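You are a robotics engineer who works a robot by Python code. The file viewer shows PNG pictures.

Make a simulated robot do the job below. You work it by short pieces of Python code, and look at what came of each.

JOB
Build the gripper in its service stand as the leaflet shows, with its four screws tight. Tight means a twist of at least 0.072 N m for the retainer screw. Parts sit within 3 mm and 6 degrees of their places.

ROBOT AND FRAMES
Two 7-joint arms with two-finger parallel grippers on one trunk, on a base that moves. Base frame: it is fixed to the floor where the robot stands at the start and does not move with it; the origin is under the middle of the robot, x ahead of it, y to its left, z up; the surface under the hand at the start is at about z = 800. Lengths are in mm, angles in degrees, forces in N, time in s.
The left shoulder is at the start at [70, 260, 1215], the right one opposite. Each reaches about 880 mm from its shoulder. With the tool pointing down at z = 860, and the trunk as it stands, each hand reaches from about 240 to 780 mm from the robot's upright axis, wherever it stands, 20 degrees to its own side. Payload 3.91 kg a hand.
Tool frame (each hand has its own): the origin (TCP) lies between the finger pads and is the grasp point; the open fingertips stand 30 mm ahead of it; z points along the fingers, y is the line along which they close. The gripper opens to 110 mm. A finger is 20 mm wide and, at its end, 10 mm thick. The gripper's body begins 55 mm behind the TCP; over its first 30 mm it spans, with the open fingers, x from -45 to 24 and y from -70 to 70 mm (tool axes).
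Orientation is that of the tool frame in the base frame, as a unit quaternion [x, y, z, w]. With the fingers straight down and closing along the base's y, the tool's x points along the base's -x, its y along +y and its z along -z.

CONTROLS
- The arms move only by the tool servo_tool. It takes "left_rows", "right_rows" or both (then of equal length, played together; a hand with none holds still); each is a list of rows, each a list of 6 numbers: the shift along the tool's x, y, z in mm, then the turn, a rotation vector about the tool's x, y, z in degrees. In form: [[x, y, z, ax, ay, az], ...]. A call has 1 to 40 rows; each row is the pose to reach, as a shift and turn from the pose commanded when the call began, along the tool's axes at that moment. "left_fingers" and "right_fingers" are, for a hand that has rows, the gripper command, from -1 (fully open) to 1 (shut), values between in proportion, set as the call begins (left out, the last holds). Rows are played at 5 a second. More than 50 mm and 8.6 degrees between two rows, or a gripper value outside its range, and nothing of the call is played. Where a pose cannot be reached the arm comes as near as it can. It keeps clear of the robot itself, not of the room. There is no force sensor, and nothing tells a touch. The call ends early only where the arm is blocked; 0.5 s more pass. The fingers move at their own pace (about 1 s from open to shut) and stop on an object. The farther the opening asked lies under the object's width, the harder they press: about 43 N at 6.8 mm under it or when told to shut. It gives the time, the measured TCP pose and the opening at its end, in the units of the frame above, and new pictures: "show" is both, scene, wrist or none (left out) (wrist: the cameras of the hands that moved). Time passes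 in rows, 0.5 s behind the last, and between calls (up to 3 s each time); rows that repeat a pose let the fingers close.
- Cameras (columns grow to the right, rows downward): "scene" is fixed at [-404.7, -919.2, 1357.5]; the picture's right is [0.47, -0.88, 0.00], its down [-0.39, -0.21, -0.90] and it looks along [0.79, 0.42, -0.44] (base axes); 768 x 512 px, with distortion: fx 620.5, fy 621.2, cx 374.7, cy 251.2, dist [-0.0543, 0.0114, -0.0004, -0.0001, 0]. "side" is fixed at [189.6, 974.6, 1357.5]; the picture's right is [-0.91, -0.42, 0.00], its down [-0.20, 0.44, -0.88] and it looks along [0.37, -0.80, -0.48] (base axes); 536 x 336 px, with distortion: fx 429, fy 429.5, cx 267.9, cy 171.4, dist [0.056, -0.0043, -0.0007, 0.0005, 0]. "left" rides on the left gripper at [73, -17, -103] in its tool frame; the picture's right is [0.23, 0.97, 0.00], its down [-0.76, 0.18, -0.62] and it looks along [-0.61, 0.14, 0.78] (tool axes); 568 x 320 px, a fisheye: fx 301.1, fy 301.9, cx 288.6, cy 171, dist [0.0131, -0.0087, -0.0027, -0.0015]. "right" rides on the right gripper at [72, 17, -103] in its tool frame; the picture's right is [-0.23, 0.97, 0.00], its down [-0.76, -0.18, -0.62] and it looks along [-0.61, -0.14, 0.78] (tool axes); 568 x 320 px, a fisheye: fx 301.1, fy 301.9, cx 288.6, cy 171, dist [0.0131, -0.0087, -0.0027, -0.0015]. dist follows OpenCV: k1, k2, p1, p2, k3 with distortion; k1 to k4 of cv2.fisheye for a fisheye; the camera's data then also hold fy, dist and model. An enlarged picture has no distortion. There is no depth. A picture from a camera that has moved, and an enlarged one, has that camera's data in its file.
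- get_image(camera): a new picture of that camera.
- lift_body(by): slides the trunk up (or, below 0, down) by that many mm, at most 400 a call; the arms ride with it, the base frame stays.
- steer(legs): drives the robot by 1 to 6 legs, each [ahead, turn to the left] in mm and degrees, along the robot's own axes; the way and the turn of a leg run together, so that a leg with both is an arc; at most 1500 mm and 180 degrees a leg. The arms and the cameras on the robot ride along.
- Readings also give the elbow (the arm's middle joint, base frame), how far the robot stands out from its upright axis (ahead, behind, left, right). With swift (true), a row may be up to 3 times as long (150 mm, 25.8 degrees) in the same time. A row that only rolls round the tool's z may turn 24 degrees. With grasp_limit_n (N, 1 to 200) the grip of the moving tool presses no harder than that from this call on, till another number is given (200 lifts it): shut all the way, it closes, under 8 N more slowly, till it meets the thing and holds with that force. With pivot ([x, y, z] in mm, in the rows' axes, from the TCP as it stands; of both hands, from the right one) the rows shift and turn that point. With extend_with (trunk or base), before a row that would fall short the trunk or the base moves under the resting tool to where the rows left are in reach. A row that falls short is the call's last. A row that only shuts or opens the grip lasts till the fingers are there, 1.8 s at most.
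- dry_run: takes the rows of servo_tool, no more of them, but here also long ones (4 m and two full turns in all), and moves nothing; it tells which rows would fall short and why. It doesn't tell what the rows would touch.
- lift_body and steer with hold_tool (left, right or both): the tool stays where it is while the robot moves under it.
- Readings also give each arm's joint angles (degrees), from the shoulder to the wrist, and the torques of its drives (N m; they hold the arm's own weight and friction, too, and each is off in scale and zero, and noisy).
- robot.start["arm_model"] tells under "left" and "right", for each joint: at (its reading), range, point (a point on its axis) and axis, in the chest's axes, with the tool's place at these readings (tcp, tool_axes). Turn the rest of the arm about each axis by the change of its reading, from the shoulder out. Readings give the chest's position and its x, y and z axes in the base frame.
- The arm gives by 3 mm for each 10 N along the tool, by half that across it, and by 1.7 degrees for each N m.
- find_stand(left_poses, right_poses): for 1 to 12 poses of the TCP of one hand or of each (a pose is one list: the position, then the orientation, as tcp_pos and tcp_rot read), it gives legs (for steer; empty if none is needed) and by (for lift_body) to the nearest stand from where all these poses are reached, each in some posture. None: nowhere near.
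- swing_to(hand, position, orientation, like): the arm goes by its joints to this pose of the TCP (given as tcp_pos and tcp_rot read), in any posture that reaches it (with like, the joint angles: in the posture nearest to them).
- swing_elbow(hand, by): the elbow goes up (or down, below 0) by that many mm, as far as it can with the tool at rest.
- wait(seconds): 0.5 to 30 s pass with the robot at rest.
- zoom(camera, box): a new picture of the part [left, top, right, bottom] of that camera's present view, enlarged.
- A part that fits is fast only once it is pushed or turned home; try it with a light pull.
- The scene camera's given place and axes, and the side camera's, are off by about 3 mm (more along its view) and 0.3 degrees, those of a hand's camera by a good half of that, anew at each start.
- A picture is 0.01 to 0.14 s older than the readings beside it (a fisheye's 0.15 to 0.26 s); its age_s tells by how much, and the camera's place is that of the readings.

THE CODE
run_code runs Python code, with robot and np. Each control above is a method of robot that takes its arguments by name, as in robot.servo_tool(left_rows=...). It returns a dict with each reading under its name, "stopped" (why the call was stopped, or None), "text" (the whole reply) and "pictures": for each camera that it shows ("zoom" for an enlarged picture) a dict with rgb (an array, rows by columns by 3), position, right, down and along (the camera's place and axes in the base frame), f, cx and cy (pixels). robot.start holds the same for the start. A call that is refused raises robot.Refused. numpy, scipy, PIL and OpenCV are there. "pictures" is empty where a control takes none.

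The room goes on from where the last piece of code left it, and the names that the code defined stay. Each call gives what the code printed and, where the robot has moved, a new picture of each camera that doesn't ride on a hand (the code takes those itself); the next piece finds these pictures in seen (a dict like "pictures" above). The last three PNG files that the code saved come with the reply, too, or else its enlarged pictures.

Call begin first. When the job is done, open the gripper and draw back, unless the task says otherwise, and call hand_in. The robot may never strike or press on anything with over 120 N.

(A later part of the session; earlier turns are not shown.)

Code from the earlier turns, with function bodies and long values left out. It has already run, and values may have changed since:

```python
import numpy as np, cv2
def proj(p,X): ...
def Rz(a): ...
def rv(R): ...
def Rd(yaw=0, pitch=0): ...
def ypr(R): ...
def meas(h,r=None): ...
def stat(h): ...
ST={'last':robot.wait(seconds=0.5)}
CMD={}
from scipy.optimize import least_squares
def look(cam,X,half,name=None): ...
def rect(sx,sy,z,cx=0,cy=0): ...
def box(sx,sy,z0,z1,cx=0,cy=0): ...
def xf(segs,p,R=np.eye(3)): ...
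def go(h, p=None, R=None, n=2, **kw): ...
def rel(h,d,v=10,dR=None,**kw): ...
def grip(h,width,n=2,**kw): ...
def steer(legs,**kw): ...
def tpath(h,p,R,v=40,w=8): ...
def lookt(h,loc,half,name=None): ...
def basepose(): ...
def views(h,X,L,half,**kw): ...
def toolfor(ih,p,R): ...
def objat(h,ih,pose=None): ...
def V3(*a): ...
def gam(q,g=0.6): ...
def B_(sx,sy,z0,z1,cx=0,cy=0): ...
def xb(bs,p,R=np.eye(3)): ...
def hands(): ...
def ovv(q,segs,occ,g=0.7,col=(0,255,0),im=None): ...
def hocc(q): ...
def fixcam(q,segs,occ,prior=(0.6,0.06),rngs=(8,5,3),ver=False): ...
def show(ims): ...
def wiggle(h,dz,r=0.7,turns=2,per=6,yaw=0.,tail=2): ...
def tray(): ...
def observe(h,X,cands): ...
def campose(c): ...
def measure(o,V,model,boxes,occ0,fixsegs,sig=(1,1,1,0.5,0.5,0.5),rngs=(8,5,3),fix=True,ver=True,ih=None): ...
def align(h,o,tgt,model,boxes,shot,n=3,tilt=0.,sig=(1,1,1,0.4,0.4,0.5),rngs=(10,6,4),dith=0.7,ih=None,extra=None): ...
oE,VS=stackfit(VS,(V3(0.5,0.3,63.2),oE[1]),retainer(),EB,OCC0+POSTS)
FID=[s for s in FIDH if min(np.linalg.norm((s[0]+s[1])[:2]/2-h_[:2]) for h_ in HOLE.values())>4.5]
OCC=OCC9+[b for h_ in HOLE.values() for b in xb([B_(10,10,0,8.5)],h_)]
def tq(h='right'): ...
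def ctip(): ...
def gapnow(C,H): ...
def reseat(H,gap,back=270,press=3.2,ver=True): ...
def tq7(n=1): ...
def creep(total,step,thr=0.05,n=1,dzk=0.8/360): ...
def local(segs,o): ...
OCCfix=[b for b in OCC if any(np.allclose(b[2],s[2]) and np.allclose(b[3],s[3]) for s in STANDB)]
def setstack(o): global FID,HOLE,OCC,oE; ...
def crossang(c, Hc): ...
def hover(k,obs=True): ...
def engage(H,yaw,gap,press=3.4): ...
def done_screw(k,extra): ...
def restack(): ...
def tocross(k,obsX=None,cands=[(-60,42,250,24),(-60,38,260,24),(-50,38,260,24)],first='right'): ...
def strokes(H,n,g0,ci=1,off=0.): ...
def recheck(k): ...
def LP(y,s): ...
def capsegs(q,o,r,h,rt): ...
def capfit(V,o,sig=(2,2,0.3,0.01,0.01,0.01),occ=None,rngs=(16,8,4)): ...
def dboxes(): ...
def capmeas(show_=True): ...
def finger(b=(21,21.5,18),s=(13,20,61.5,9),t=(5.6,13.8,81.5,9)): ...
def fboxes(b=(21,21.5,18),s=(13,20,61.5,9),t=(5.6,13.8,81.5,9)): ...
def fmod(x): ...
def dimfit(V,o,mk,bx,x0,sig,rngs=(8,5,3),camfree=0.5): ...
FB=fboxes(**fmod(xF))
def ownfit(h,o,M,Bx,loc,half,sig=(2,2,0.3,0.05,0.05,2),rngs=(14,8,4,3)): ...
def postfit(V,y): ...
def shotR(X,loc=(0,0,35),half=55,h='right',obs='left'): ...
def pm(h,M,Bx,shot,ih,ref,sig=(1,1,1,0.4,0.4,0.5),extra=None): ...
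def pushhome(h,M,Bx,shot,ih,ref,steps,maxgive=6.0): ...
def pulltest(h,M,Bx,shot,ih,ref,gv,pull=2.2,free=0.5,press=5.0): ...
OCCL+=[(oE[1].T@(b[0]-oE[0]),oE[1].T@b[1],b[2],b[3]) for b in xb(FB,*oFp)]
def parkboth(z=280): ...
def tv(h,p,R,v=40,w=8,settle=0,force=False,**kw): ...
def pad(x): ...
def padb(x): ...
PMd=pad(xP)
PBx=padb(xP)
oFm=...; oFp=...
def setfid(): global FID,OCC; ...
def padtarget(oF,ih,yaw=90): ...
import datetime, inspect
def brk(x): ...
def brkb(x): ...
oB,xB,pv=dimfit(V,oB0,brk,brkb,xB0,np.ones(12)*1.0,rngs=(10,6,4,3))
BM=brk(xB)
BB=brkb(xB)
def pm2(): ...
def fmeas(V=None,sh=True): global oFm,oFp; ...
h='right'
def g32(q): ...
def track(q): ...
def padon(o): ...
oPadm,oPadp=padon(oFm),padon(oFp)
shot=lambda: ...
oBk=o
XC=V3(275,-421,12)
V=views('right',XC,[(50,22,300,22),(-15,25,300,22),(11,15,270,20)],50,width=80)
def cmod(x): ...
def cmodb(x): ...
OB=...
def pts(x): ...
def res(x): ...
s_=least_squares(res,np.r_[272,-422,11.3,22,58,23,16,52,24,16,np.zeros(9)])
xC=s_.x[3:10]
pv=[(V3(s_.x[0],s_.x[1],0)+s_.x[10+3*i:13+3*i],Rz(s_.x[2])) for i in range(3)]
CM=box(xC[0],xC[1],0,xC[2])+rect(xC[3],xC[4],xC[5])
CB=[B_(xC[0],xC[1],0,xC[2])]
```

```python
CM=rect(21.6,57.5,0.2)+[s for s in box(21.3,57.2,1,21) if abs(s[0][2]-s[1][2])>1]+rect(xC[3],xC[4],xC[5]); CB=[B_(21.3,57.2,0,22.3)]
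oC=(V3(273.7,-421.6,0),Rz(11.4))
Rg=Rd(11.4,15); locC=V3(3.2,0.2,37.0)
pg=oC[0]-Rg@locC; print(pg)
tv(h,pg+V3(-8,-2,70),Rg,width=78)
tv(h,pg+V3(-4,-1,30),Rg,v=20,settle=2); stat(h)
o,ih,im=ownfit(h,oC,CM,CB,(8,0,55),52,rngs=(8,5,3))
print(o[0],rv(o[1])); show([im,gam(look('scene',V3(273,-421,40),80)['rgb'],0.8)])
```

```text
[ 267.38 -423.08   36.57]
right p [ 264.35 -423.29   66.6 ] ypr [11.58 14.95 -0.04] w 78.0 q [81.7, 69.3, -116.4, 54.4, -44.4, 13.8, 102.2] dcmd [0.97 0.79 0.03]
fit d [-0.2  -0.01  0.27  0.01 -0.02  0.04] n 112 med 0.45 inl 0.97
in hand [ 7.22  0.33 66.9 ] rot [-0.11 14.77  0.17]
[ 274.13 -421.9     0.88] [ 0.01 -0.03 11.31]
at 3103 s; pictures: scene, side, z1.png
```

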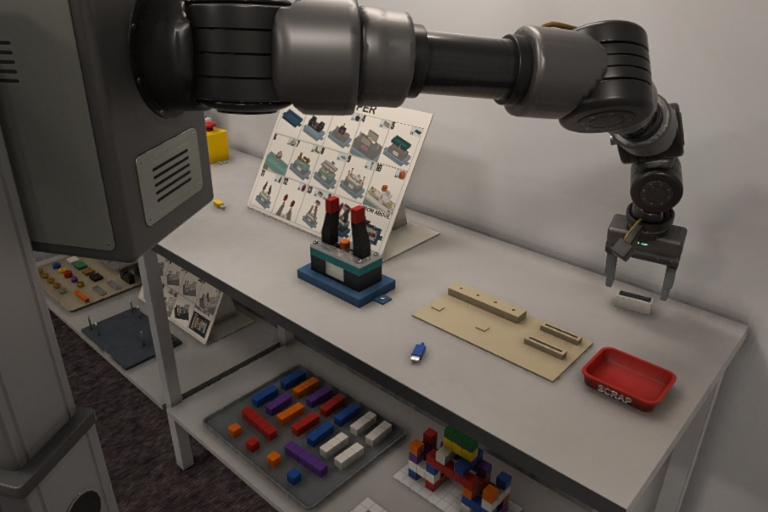

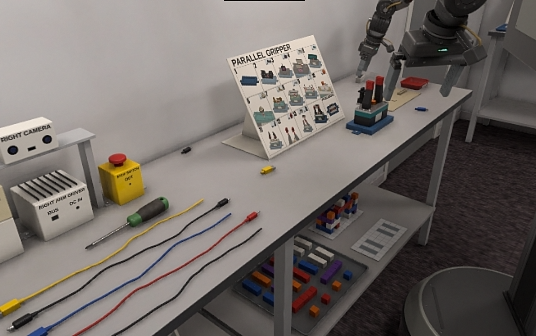

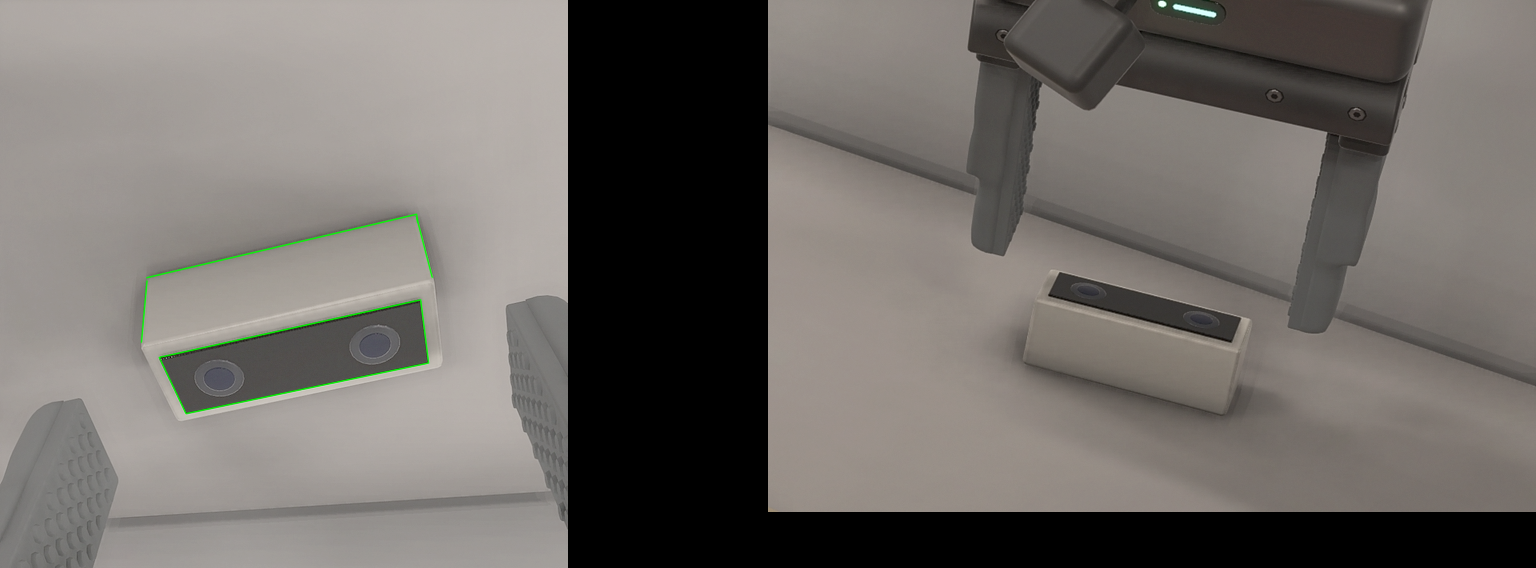

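```python
oC=o; Rg=Rd(11.3,15)
pg=V3(o[0][0],o[0][1],0.4)-Rg@locC
tv(h,pg,Rg,v=12,settle=2); stat(h)
o,ih,im=ownfit(h,o,CM,CB,(3,0,26),48,rngs=(8,5,3))
d=meas(h)[1]@(ih[0]-locC); d[2]=0; print('shift',d)
if np.linalg.norm(d)>0.4: rel(h,d,v=3)
grip(h,0,8,grasp_limit_n=45); stat(h)
o,ih,im1=ownfit(h,o,CM,CB,(3,0,26),48,rngs=(8,5,3))
rel(h,(0,0,12),v=10); rel(h,(-25,0,80),v=30); go(h,n=2); stat(h)
o,ihC,im2=ownfit(h,objat(h,ih),CM,CB,(3,0,26),48,sig=(0.5,0.5,0.5,0.5,0.5,0.5),rngs=(6,4,3))
print(ihC); show([im,im1,im2])
```

```text
right p [ 267.52 -424.31   36.9 ] ypr [11.32 15.17  0.23] w 78.0 q [75.3, 66.2, -115.3, 49.0, -39.4, 16.7, 103.2] dcmd [-0.3  -0.94 -0.07]
fit d [ 0.04  0.   -0.04  0.01 -0.02 -0.01] n 112 med 0.47 inl 0.92
in hand [ 4.01  0.91 36.53] rot [ 0.27 15.19  0.17]
shift [-1.02  0.52  0.  ]
right p [ 265.56 -423.18   37.2 ] ypr [11.32 15.28  0.24] w 57.0 q [75.4, 66.5, -115.1, 49.7, -39.5, 16.2, 103.3] dcmd [-1.23 -0.32  0.23]
fit d [-0.07 -0.    0.08  0.01 -0.02  0.03] n 112 med 0.49 inl 0.94
in hand [ 3.11  0.42 37.28] rot [ 0.26 15.18  0.14]
right p [ 241.47 -422.82  129.6 ] ypr [11.47 14.83 -0.03] w 57.0 q [92.6, 76.9, -113.7, 66.6, -55.9, 6.2, 101.0] dcmd [-0.32  0.03  0.63]
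fit d [-0.    0.01  0.07  0.14 -0.21  0.18] n 104 med 0.19 inl 0.92
in hand [ 3.02  0.47 36.96] rot [ 0.   14.02 -0.26]
(array([ 3.02,  0.47, 36.96]), array([[-0.97,  0.  , -0.24],
       [ 0.  ,  1.  ,  0.  ],
       [ 0.24, -0.  , -0.97]]))
at 3115 s; pictures: scene, side, z1.png, z2.png
```

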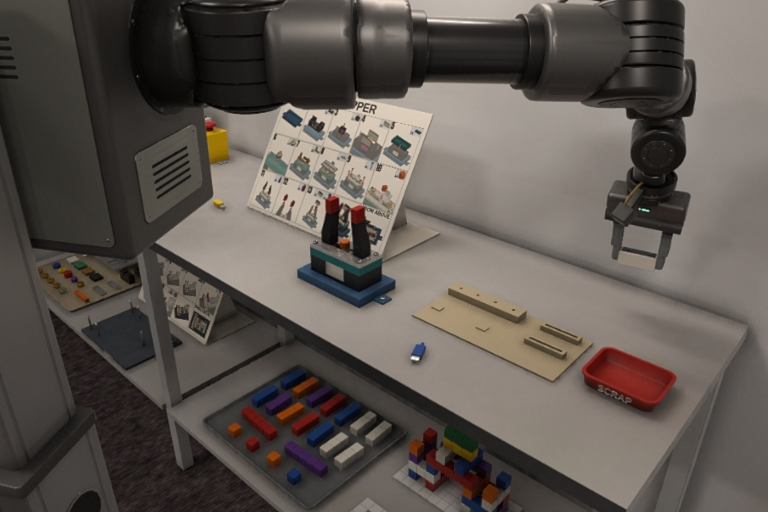

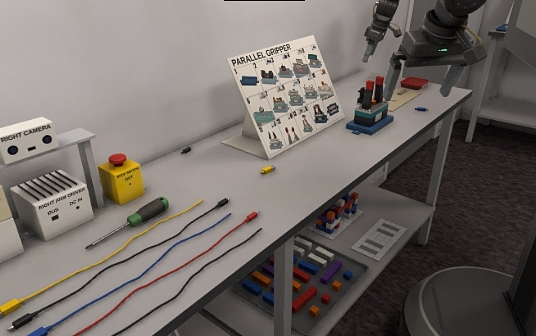

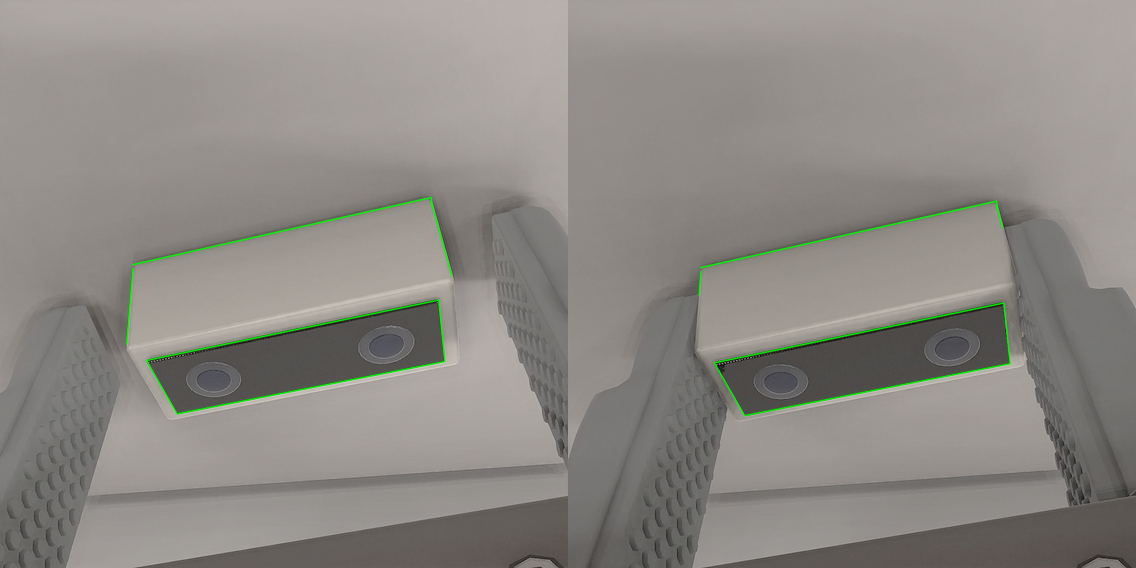

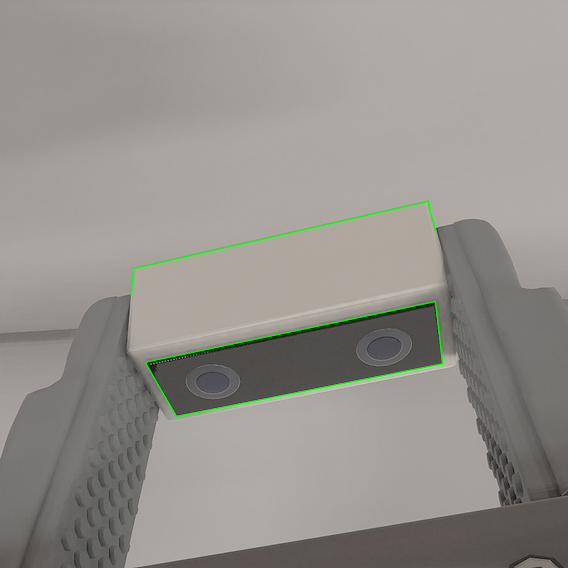

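```python
ihC=(V3(3.05,0.42,37.1),ih[1])
tv(h,V3(170,-330,260),Rd(30,15))
tv(h,V3(50,-120,330),Rd(90,25))
tv(h,V3(-10,0,345),Rd(105,88),settle=2); stat(h)
o=objat(h,ihC)
tv('left',V3(-200,380,340),Rd(-55,45))
observe('left',o[0],[(-72,78,280,15),(-72,70,280,10)]); stat('left')
q=look('left',o[0],40)
show([gam(q['rgb'],0.8),ovv(q,xf(CM+rect(7,16,0),*o),xb(CB,*o),0.8)])
```

```text
right p [-10.17   0.19 345.  ] ypr [106.99  88.34  -1.77] w 57.0 q [76.4, 77.3, -98.7, 123.7, 6.3, 29.6, 72.1] dcmd [-0.17  0.19  0.  ]
observer (-72, 78, 280, 15) [-70.93 191.66 375.23]
left p [-71.21 191.86 376.1 ] ypr [-72.08  77.71  -0.11] w 109.4 q [87.2, 30.8, -92.5, 104.7, -12.2, 26.2, 80.2] dcmd [-0.18  0.13  0.56]
at 3127 s; pictures: scene, side, z1.png
```

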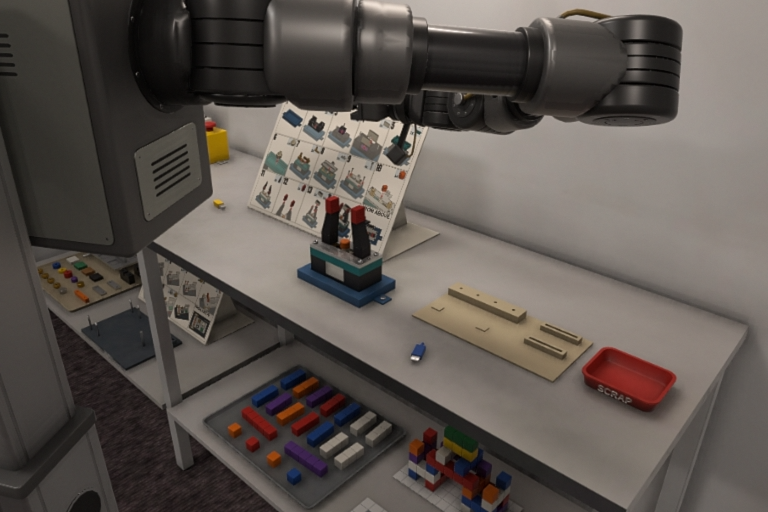

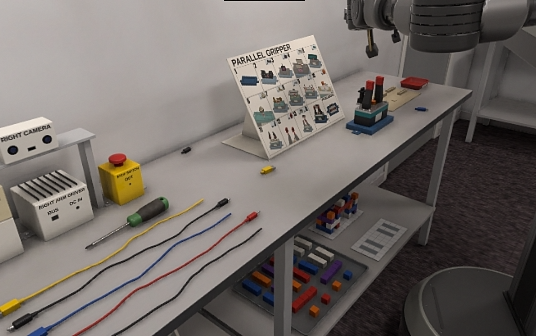

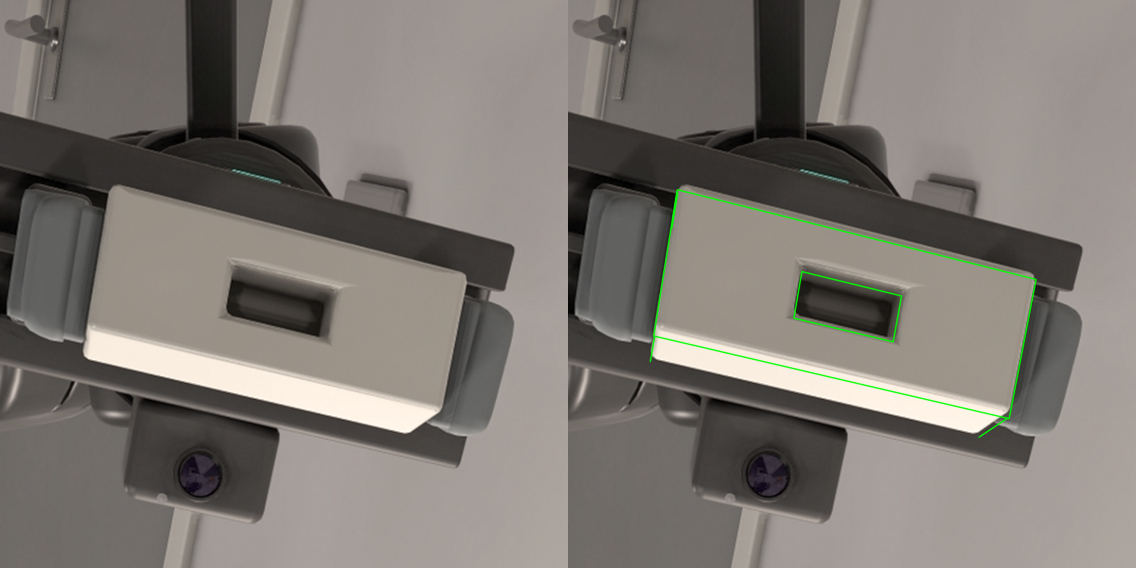

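```python
TC=oBk[0]+oE[1]@V3(0,0,xB[8]); TC[:2]=(oE[0]+oE[1]@V3(40.7,0,0))[:2]; print(TC)
observe('left',TC+V3(0,0,0),[(-85,45,400,20),(-72,42,400,20)]); stat('left')
tv(h,V3(20,-90,310),Rd(100,15))
RC=min([oE[1]@Rz(a) for a in (0,180)],key=lambda R:abs((ypr(toolfor(ihC,TC,R)[1])[0]+180)%360-180))
tp,tR=toolfor(ihC,TC,RC); print(tp,ypr(tR))
tv(h,V3(10,-90,300),Rd(190,5))
tv(h,V3(10,-90,290),Rd(280,8)); stat(h)
print(tpath(h,tp+V3(0,0,90),tR,40,8)[:4]); print(tpath(h,tp,tR,40,8)[:4])
```

```text
[ 41.53  -0.56 110.58]
observer (-85, 45, 400, 20) [ 20.72 237.31 257.71]
left p [ 22.15 238.58 254.3 ] ypr [-84.86  45.41   0.  ] w 109.4 q [98.1, 6.0, -115.9, 64.1, -30.9, 50.5, 58.9] dcmd [ 0.43  0.38 -1.02]
[ 34.72  -1.11 147.18] [ 0.03 15.25  0.21]
right p [ 10.67 -91.11 289.3 ] ypr [-80.06   7.95   0.01] w 57.0 q [128.0, 40.3, -126.8, 128.0, -73.0, 17.4, -81.0] dcmd [ 0.44 -0.72 -0.46]
(np.float64(21.112113817464603), np.float64(11.751107599337814), np.float64(3.658297991554149e-13), array([ 119.15,   28.71, -128.19,  124.92,  -64.42,   -4.99, -150.89]))
(np.float64(18.911597081709687), np.float64(12.179115043192667), np.float64(4.2805269551335456e-13), array([ 105.95,   27.68, -130.03,  120.13,  -61.71,  -16.68, -153.09]))
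at 3137 s; pictures: scene, side
```

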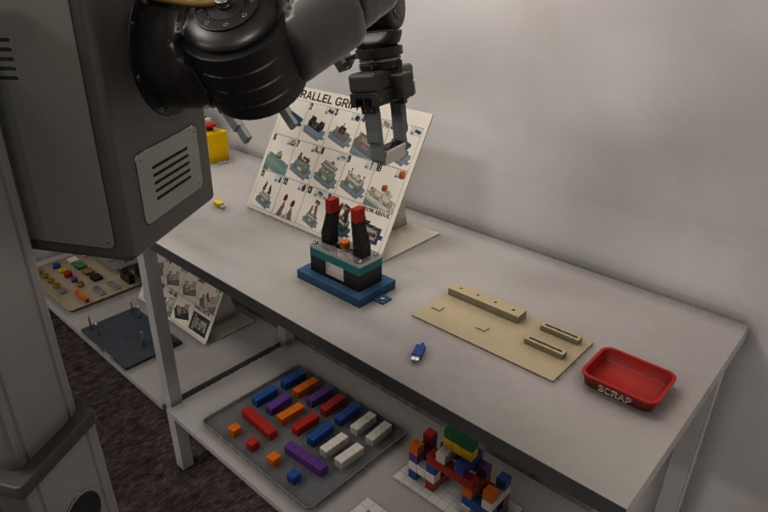

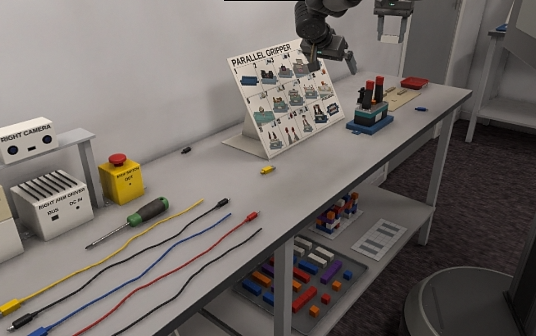

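```python
tv(h,V3(30,-40,270),tR)
tv(h,tp+V3(2,0,80),tR,v=30)
tv(h,tp+V3(1,0,32),tR,v=15,settle=2); stat(h)
FID=FID+xf(BM,*oBk)
shot=lambda: [lookt('right',(8,0,45),58),look('left',TC+V3(-12,0,5),58),look('scene',TC+V3(-10,0,0),65)]
V=shot(); oo=objat(h,ihC)
show([ovv(q,FID+xf(CM,*oo),OCC+hocc(q)+xb(CB,*oo),0.6) for q in V])
```

```text
right p [ 35.76  -1.   177.9 ] ypr [-0.07 15.25  0.37] w 57.0 q [109.5, 28.6, -127.9, 122.0, -64.3, -13.2, -151.9] dcmd [ 0.05  0.11 -1.28]
at 3145 s; pictures: scene, side, z1.png, z2.png
```

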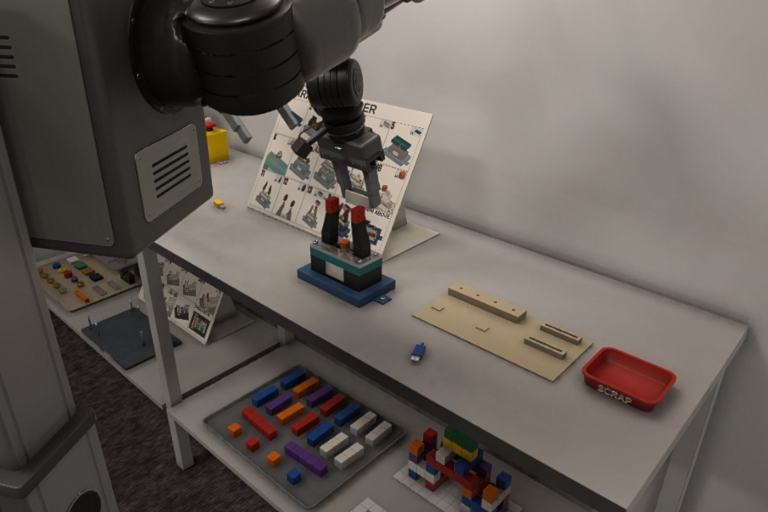

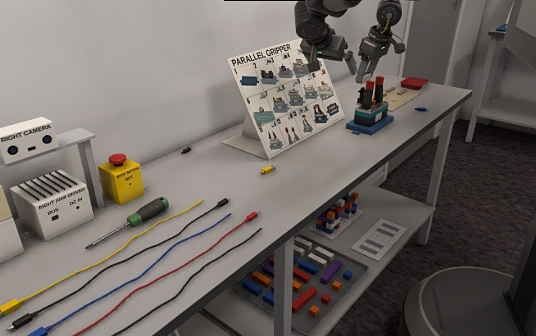

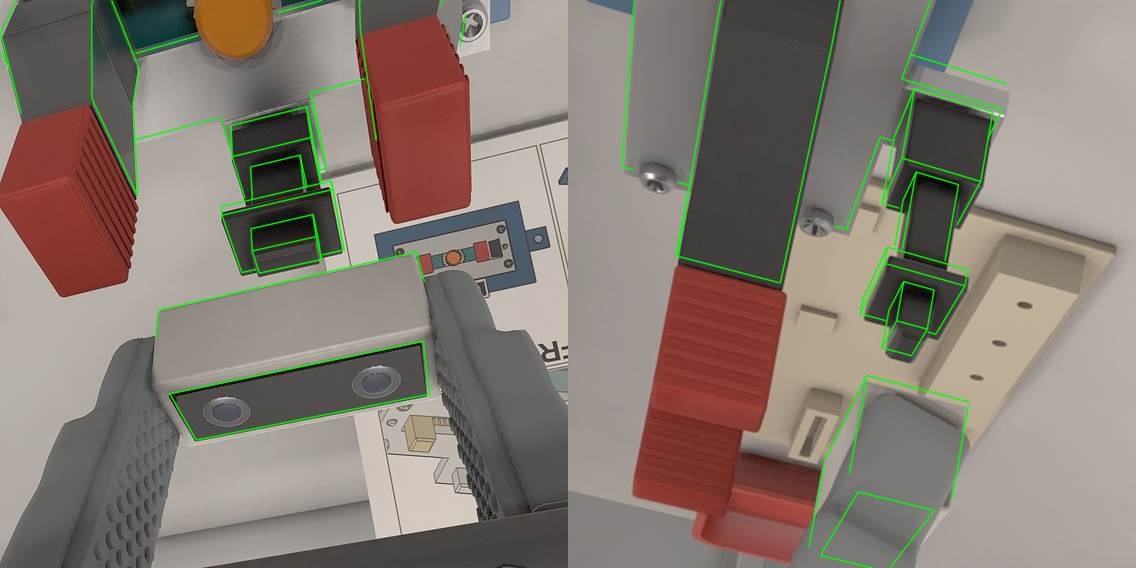

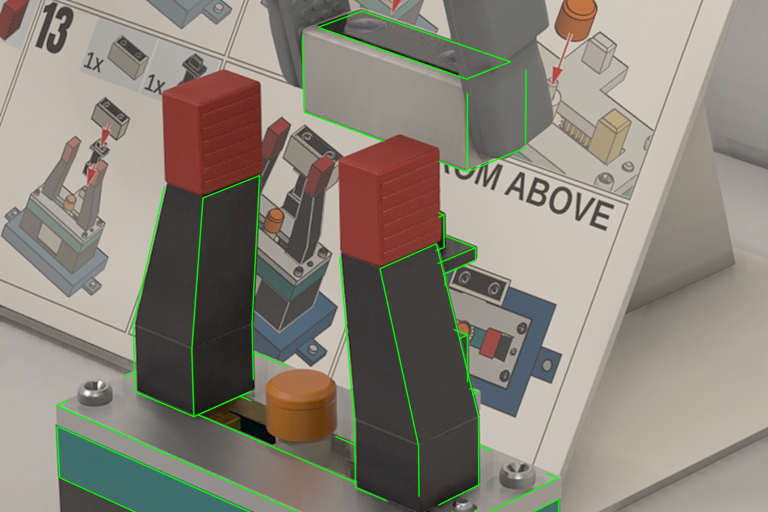

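```python
setfid()
occ=OCCfix+xb(OCCL[:-len(FB)],*oE)+xb(FB,*oFm)+xb(FB,*oFp)+xb(PBx,*oPadm)+xb(PBx,*oPadp)+xb(CB,*oo)
r,VV,ims=measure(oBk,[dict(q) for q in V],BM,BB,occ,FID,sig=(0.5,0.5,0.3,0.4,0.4,0.6),rngs=(12,8,5,3),ver=True)
print(oE[1].T@(r[0]-oE[0]),rv(r[1]@oE[1].T)); oBk=r
EXTRA=xb(PBx,*oPadm)+xb(PBx,*oPadp)+xb(BB,*oBk); setfid(); FID=FID+xf(BM,*oBk)
TC=oBk[0]+oBk[1]@V3(0,0,xB[8]); print(TC)
RC=min([oBk[1]@Rz(a) for a in (0,180)],key=lambda R:abs((ypr(toolfor(ihC,TC,R)[1])[0]+180)%360-180))
tp,tR=toolfor(ihC,TC,RC)
tv(h,tp+V3(0,0,15),tR,v=8,settle=2); stat(h)
tgt=(TC+V3(0,0,13.5),RC); ref=(TC,RC)
r=align(h,tgt,tgt,CM,CB,shot,n=3,tilt=1.0,ih=ihC,rngs=(7,5,3))
o,gv=pm(h,CM,CB,shot,ihC,ref)
```

```text
pose [41.44 -0.33 68.66] [-0.1   0.18 -0.35] fit moved [-0.01  0.25 -0.08]
[40.61  0.22  6.06] [-0.05  0.26 -0.26]
[ 41.57  -0.26 110.51]
right p [ 35.49  -0.35 161.4 ] ypr [-0.12 14.97 -0.12] w 57.0 q [106.0, 28.9, -126.4, 120.6, -65.4, -15.0, -152.8] dcmd [ 0.58  0.4  -0.73]
pose [ 40.55   0.05 123.69] [-0.17 -0.06 -0.37] fit moved [-0.24  0.06 -0.12]
pose [ 41.89  -0.38 124.71] [ 0.18  0.37 -0.36] fit moved [-0.08  0.   -0.37]
pose [ 42.32  -0.56 125.32] [ 0.1   0.29 -0.47] fit moved [-0.12  0.02 -0.27]
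ALIGN scatter [0.35 0.15 0.13] tilt left [-0.  0.  0.]
part-ref [ 1.    0.55 17.05] rot [ 0.05 -0.23  0.35] | give [1.   0.55 3.55] tq1 20.4
at 3152 s; pictures: scene, side, z1.png, z2.png
```

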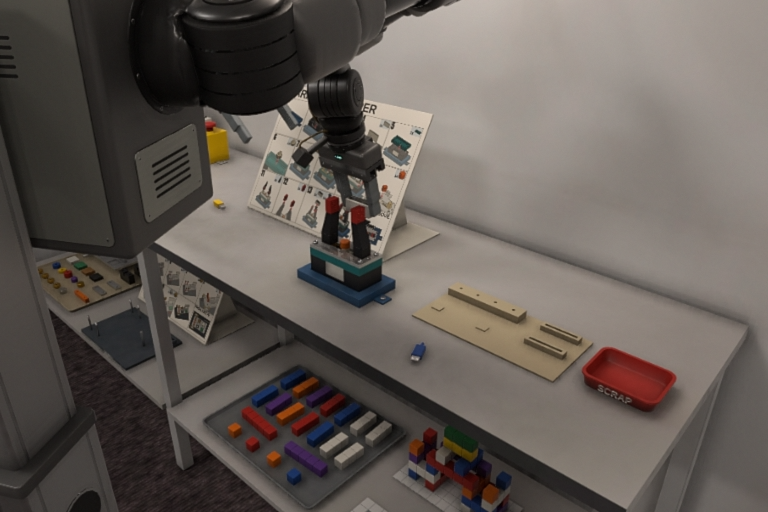

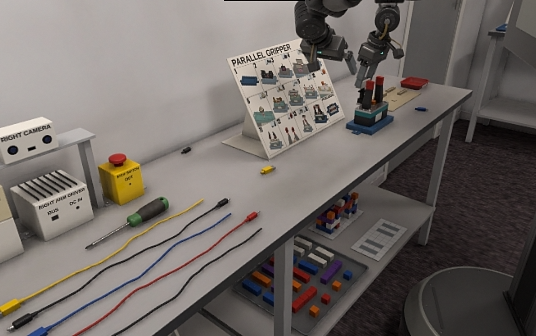

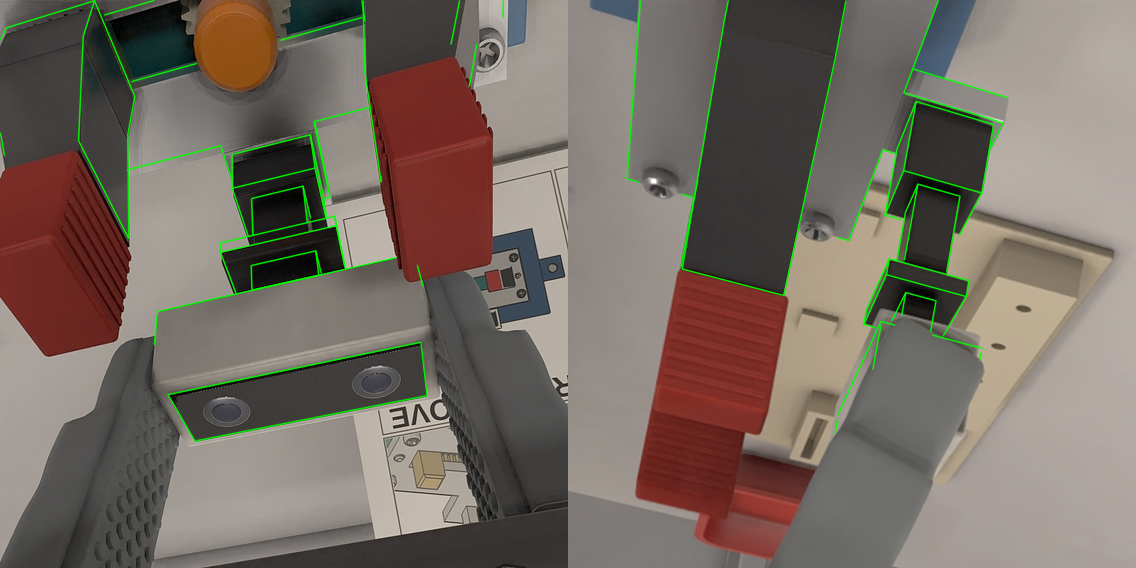

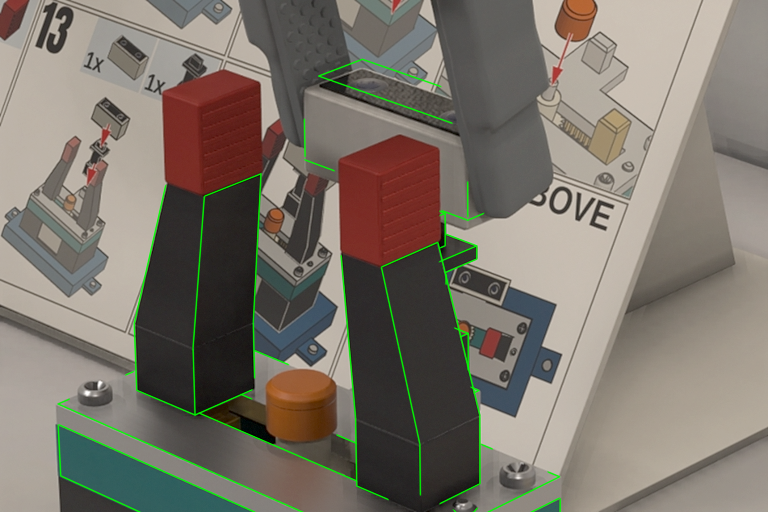

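```python
base=OCCfix+xb(OCCL[:-len(FB)],*oE)+xb(FB,*oFm)+xb(FB,*oFp)+xb(BB,*oBk)+xb(CB,*oo)
F0=list(FID)
oPadm,_,i1=measure(oPadm,[dict(q) for q in V],PMd,PBx,base+xb(PBx,*oPadp),F0,sig=(0.5,0.5,0.3,0.5,0.5,1.5),rngs=(10,6,4,3),ver=True)
oPadp,_,i2=measure(oPadp,[dict(q) for q in V],PMd,PBx,base+xb(PBx,*oPadm),F0,sig=(0.5,0.5,0.3,0.5,0.5,1.5),rngs=(10,6,4,3),ver=True)
def setfid2():
    global EXTRA,FID
    EXTRA=xb(PBx,*oPadm)+xb(PBx,*oPadp)+xb(BB,*oBk); setfid(); FID=FID+xf(BM,*oBk)+xf(PMd,*oPadm)+xf(PMd,*oPadp)
setfid2()
def pm3(sh=True):
    o,V_,ims=measure(objat(h,ihC),shot(),CM,CB,OCC,FID,sig=(0.7,0.7,0.7,0.3,0.3,0.4),rngs=(6,4,3),ih=ihC,ver=False)
    oc=objat(h,ST['ihc'],CMD[h]); print('cmd',oc[0]-ref[0],'part',o[0]-ref[0],'kin',objat(h,ihC)[0]-ref[0],'rot',rv(o[1]@ref[1].T),'tq %.1f'%tq(h)[0])
    if sh: show(ims)
    return o,o[0]-oc[0]
pm3(False); o,gv=pm3()
```

```text
pose [  0.53 -31.67 131.76] [ -0.71  -0.22 179.94] fit moved [0.28 0.12 0.06]
pose [  1.49  30.64 131.73] [-0.84  0.07 -0.63] fit moved [ 0.16 -0.13  0.16]
cmd [ 0.   0.  13.5] part [ 0.67  0.54 17.44] kin [ 1.93  0.16 16.56] rot [-0.19 -0.17 -0.09] tq 20.4
cmd [ 0.   0.  13.5] part [ 0.6   0.52 17.44] kin [ 1.93  0.16 16.56] rot [-0.24 -0.16 -0.17] tq 20.4
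at 3152 s; pictures: z1.png, z2.png
```

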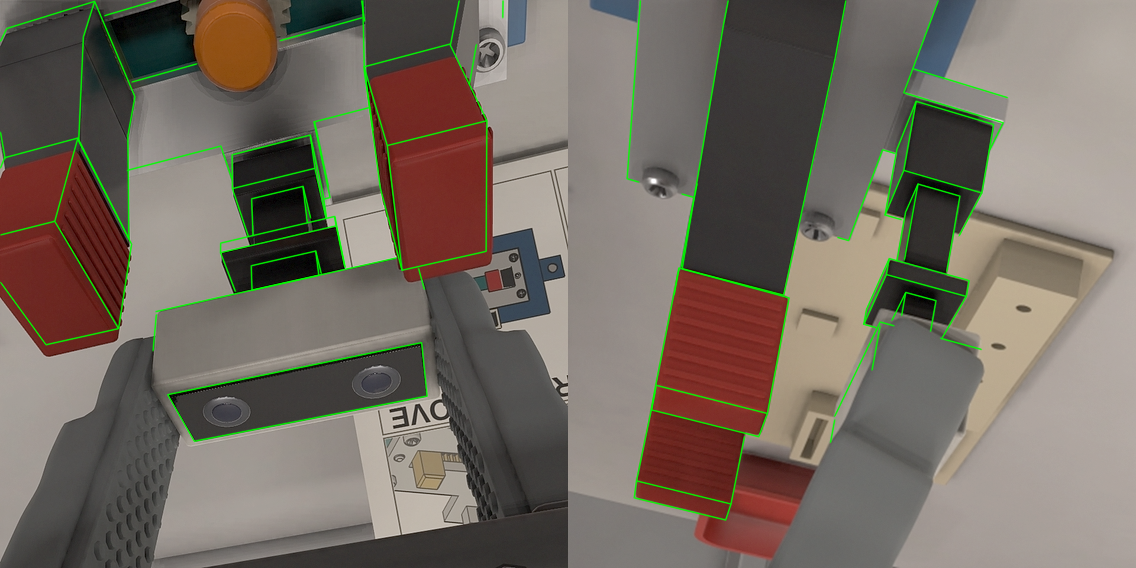

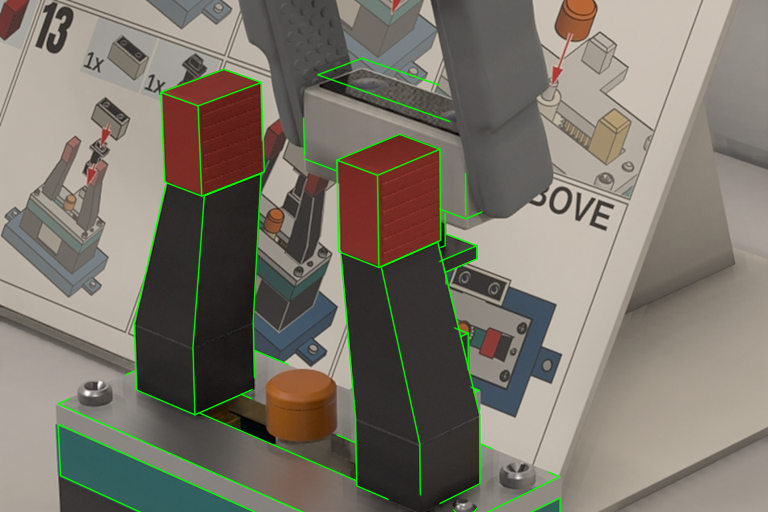

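```python
stat(h)
rel(h,(0,0,1.5),v=3); stat(h); rel(h,(0,0,-1.5),v=3); stat(h)
def pm3(sh=True):
    Vs=shot(); oc=objat(h,ST['ihc'],CMD[h])
    V2=[]
    for q in Vs:
        r=fixcam(q,FID,OCC+hocc(q)+xb(CB,*oc),prior=(1.5,0.1),rngs=(16,10,6,4)); V2.append(r if isinstance(r,dict) else q)
    o0=campose(V2[0],ihC) if False else objat(h,ihC)
    return V2,oc
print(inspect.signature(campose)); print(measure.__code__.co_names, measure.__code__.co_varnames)
V2,oc=pm3(); print(V2[0].keys()); print(V2[0]['tool'][0], meas(h)[0])
oo=objat(h,ihC)
show([ovv(q,FID+xf(CM,*oo),OCC+hocc(q)+xb(CB,*oo),0.6) for q in V2])
```

```text
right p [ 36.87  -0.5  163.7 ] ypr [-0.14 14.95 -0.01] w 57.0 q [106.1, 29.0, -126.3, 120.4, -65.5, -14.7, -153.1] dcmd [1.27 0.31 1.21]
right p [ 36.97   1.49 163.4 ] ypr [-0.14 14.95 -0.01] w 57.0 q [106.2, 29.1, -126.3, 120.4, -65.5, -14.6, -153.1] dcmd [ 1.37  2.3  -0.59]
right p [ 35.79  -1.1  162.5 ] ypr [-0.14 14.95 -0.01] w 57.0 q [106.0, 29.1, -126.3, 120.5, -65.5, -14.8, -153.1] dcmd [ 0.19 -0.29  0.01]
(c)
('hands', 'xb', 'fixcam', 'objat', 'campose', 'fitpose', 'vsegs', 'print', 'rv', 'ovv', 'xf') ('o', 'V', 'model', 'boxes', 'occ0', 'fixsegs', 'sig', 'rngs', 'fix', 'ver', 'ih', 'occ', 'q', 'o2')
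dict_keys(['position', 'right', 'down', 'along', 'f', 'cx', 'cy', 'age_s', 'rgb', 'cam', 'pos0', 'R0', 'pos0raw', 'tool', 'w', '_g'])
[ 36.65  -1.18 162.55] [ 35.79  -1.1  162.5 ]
at 3153 s; pictures: scene, side, z1.png, z2.png
```

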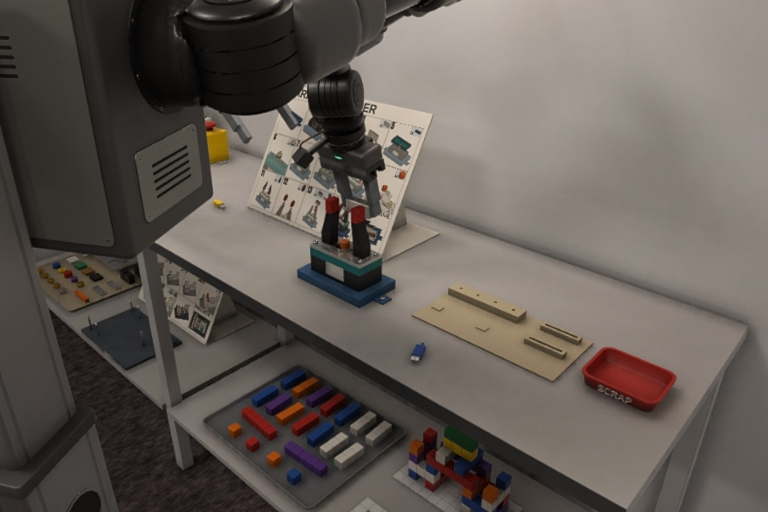

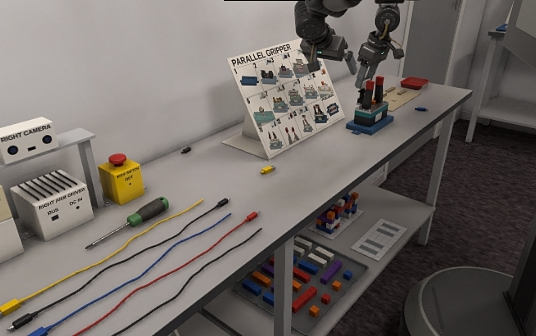

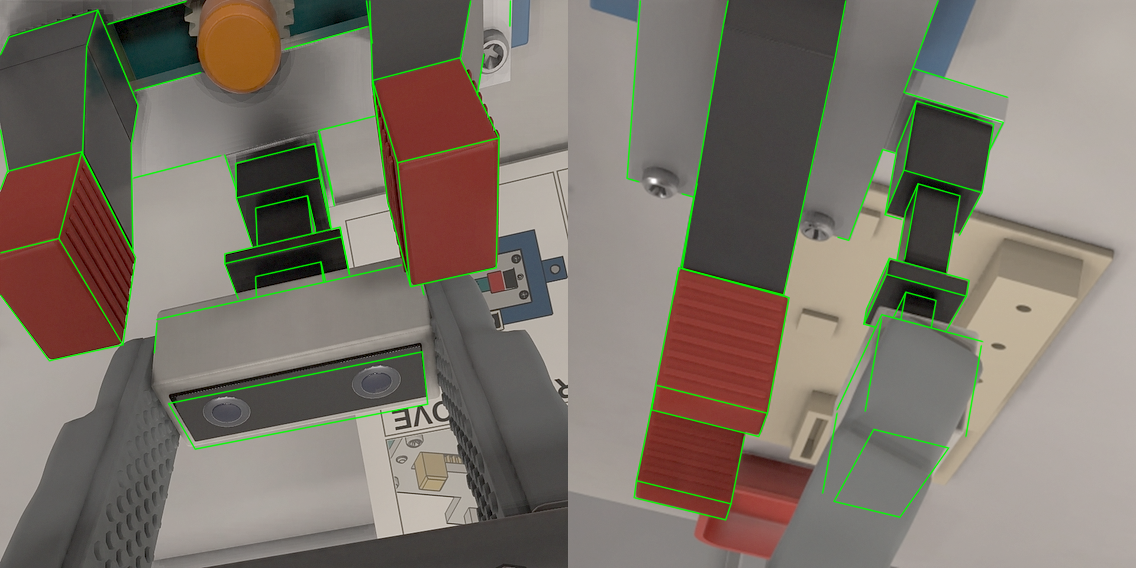

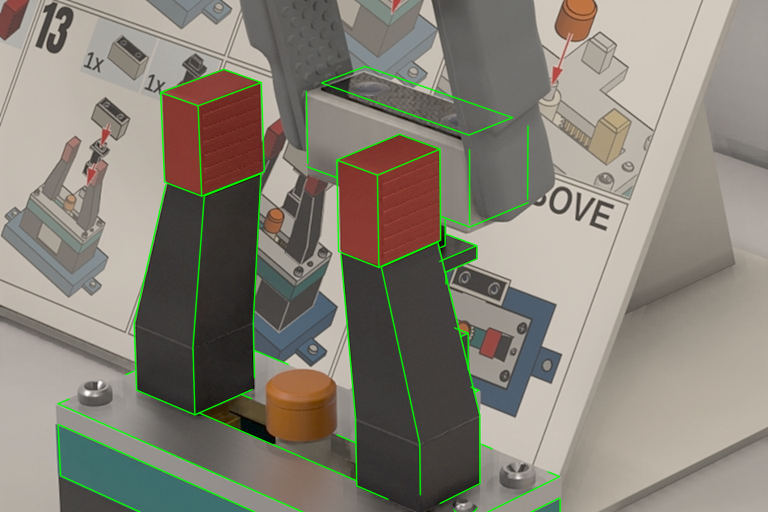

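```python
def pm3(sh=True):
    Vs=shot(); oc=objat(h,ST['ihc'],CMD[h]); V2=[]
    for q in Vs:
        r=fixcam(q,FID,OCC+hands()+xb(CB,*oc),prior=(1.5,0.1),rngs=(16,10,6,4)); V2.append(r if isinstance(r,dict) else q)
    o0=objat(h,ihC,campose(V2[0]))
    o,V_,ims=measure(o0,V2,CM,CB,OCC,FID,sig=(0.5,0.5,0.5,0.3,0.3,0.4),rngs=(5,4,3),fix=False,ih=None,ver=False)
    print('cmd',oc[0]-ref[0],'own',o0[0]-ref[0],'part',o[0]-ref[0],'rot',rv(o[1]@ref[1].T),'tq %.1f'%tq(h)[0])
    if sh: show(ims)
    return o,o[0]-oc[0]
pm3(False); o,gv=pm3()
```

```text
cmd [ 0.   0.  13.5] own [ 0.1  -0.25 14.13] part [ 0.04 -0.27 13.79] rot [-0.15 -0.16 -0.04] tq 20.4
cmd [ 0.   0.  13.5] own [ 0.1  -0.25 14.13] part [ 0.04 -0.28 13.78] rot [-0.15 -0.16 -0.04] tq 20.4
at 3153 s; pictures: z1.png, z2.png
```

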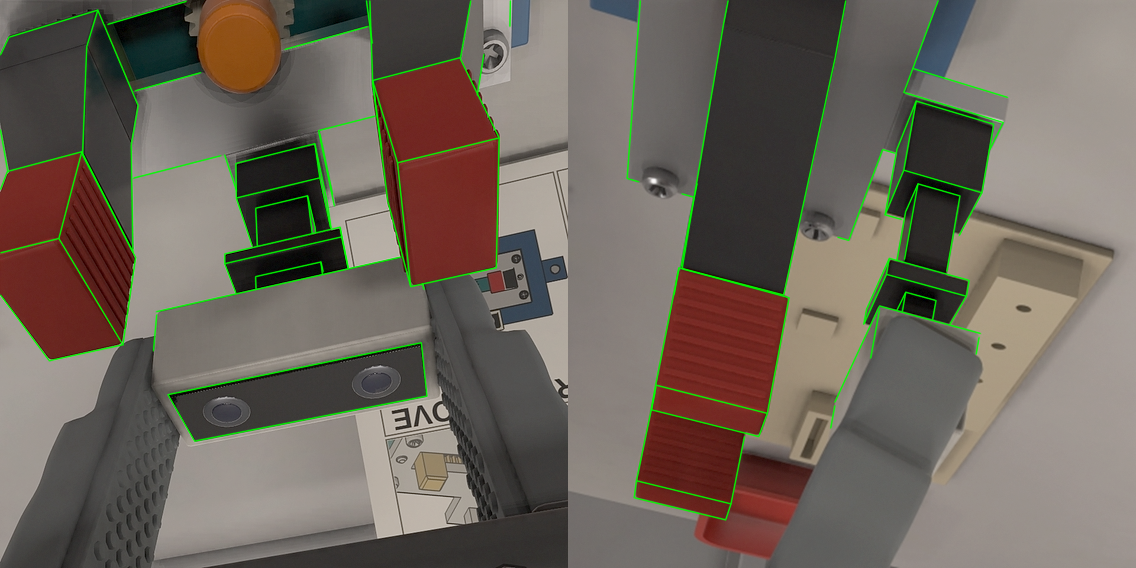

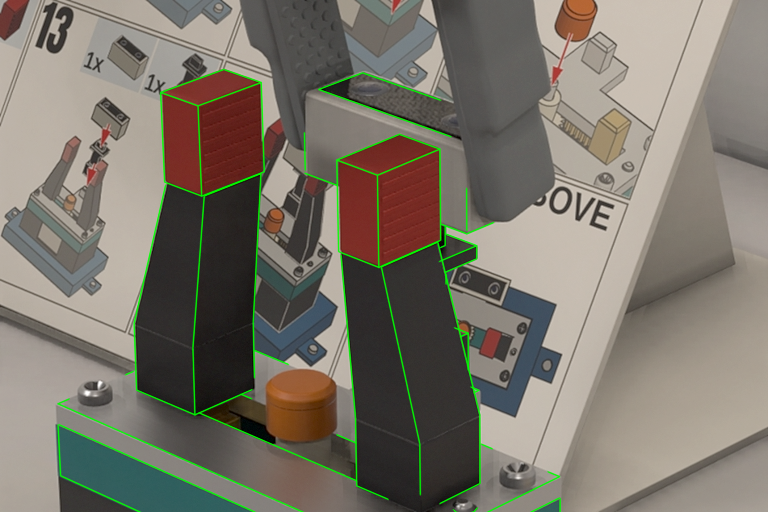

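```python
wiggle(h,8,r=0.35,turns=3)
o,gv=pm3(False)
if gv[2]<1.6:
    for s in [2.5,1.5,1.5,1.5]:
        rel(h,(0,0,-s),v=1.5); o,gv=pm3(False)
        if gv[2]>2: break
o,gv=pm3()
```

```text
wiggle dev [-0.17  1.06 -0.99] [-0.14  0.03 -0.04]
cmd [0.  0.  5.5] own [0.18 0.28 6.2 ] part [0.03 0.28 5.88] rot [-0.16 -0.04  0.01] tq 20.6
cmd [0. 0. 3.] own [0.36 0.23 3.73] part [0.21 0.21 3.51] rot [-0.12 -0.18 -0.01] tq 20.4
cmd [0.  0.  1.5] own [0.33 0.28 2.57] part [0.26 0.14 2.27] rot [-0.22 -0.14 -0.05] tq 20.5
cmd [0. 0. 0.] own [0.07 0.03 1.02] part [ 0.01 -0.04  0.71] rot [-0.04 -0.41  0.  ] tq 20.6
cmd [ 0.   0.  -1.5] own [0.07 0.04 1.  ] part [ 0.01 -0.01  0.69] rot [-0.07 -0.43 -0.09] tq 18.4
cmd [ 0.   0.  -1.5] own [0.1  0.03 0.95] part [-0.01 -0.01  0.69] rot [-0.03 -0.42 -0.04] tq 18.4
at 3163 s; pictures: scene, side, z1.png, z2.png
```

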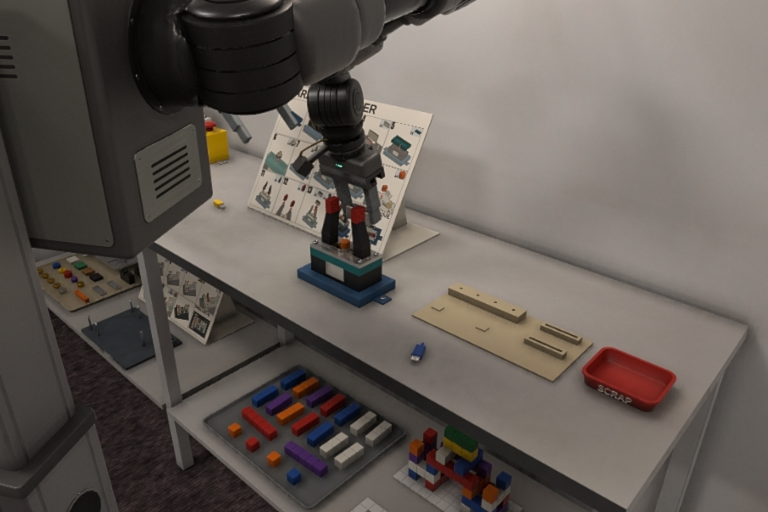

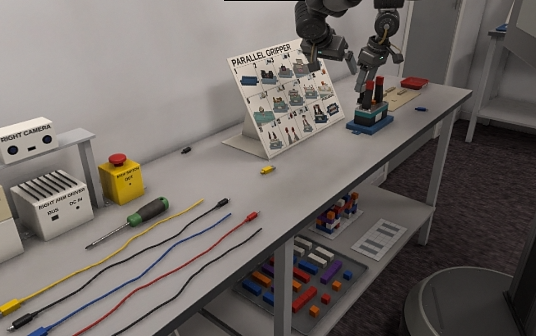

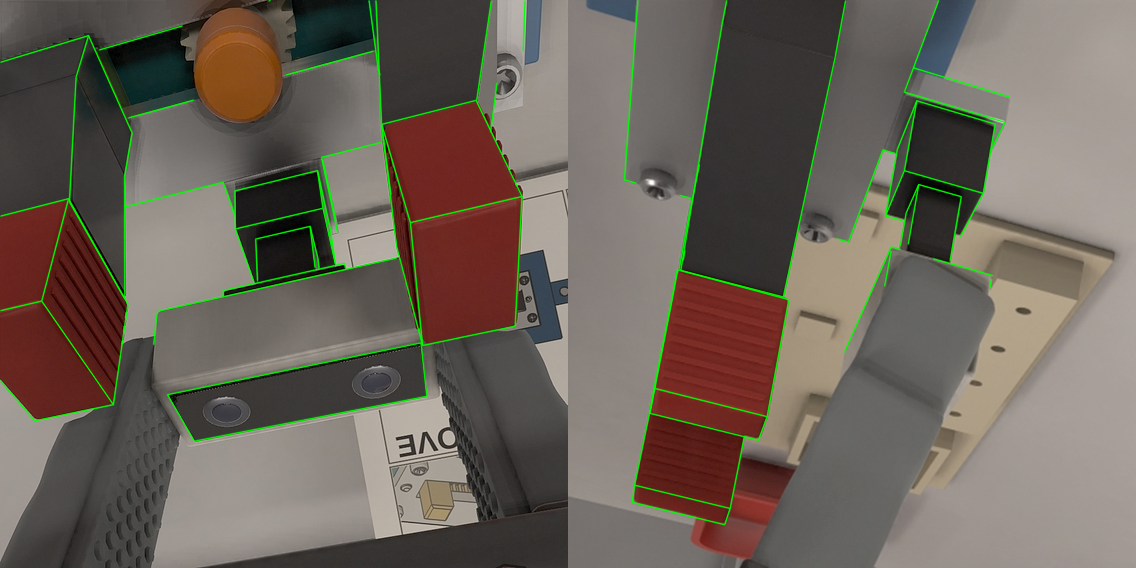

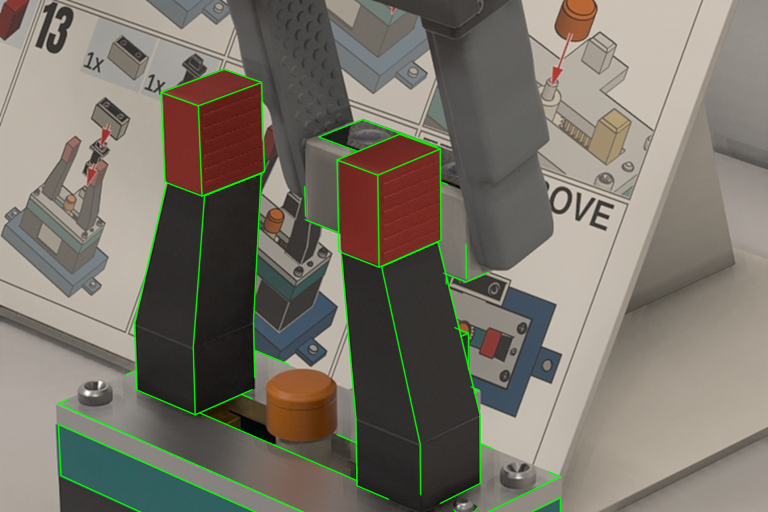

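```python
rel(h,(0,0,-2.8),v=1.5); o,gv=pm3(False)
rel(h,(0,0,gv[2]-0.6),v=1.5); o,gv=pm3(False)
for k in range(3):
    rel(h,(0,0,0.75),v=1); o,gv=pm3(k==2)
```

```text
cmd [ 0.   0.  -4.3] own [-0.04  0.08  1.12] part [-0.01 -0.04  0.71] rot [-0.14 -0.53 -0.02] tq 16.4
cmd [0.   0.   0.11] own [0.07 0.03 1.01] part [ 0.04 -0.02  0.7 ] rot [-0.11 -0.41 -0.17] tq 20.2
cmd [0.   0.   0.86] own [ 0.04 -0.03  1.07] part [ 0.02 -0.08  0.73] rot [-0.03 -0.4  -0.11] tq 20.9
cmd [0.   0.   1.61] own [ 0.1  -0.01  0.99] part [ 0.02 -0.08  0.7 ] rot [-0.1  -0.42 -0.12] tq 21.4
cmd [0.   0.   2.36] own [0.41 0.31 4.17] part [0.17 0.17 3.85] rot [-0.2  -0.15 -0.03] tq 19.8
at 3169 s; pictures: scene, side, z1.png, z2.png
```

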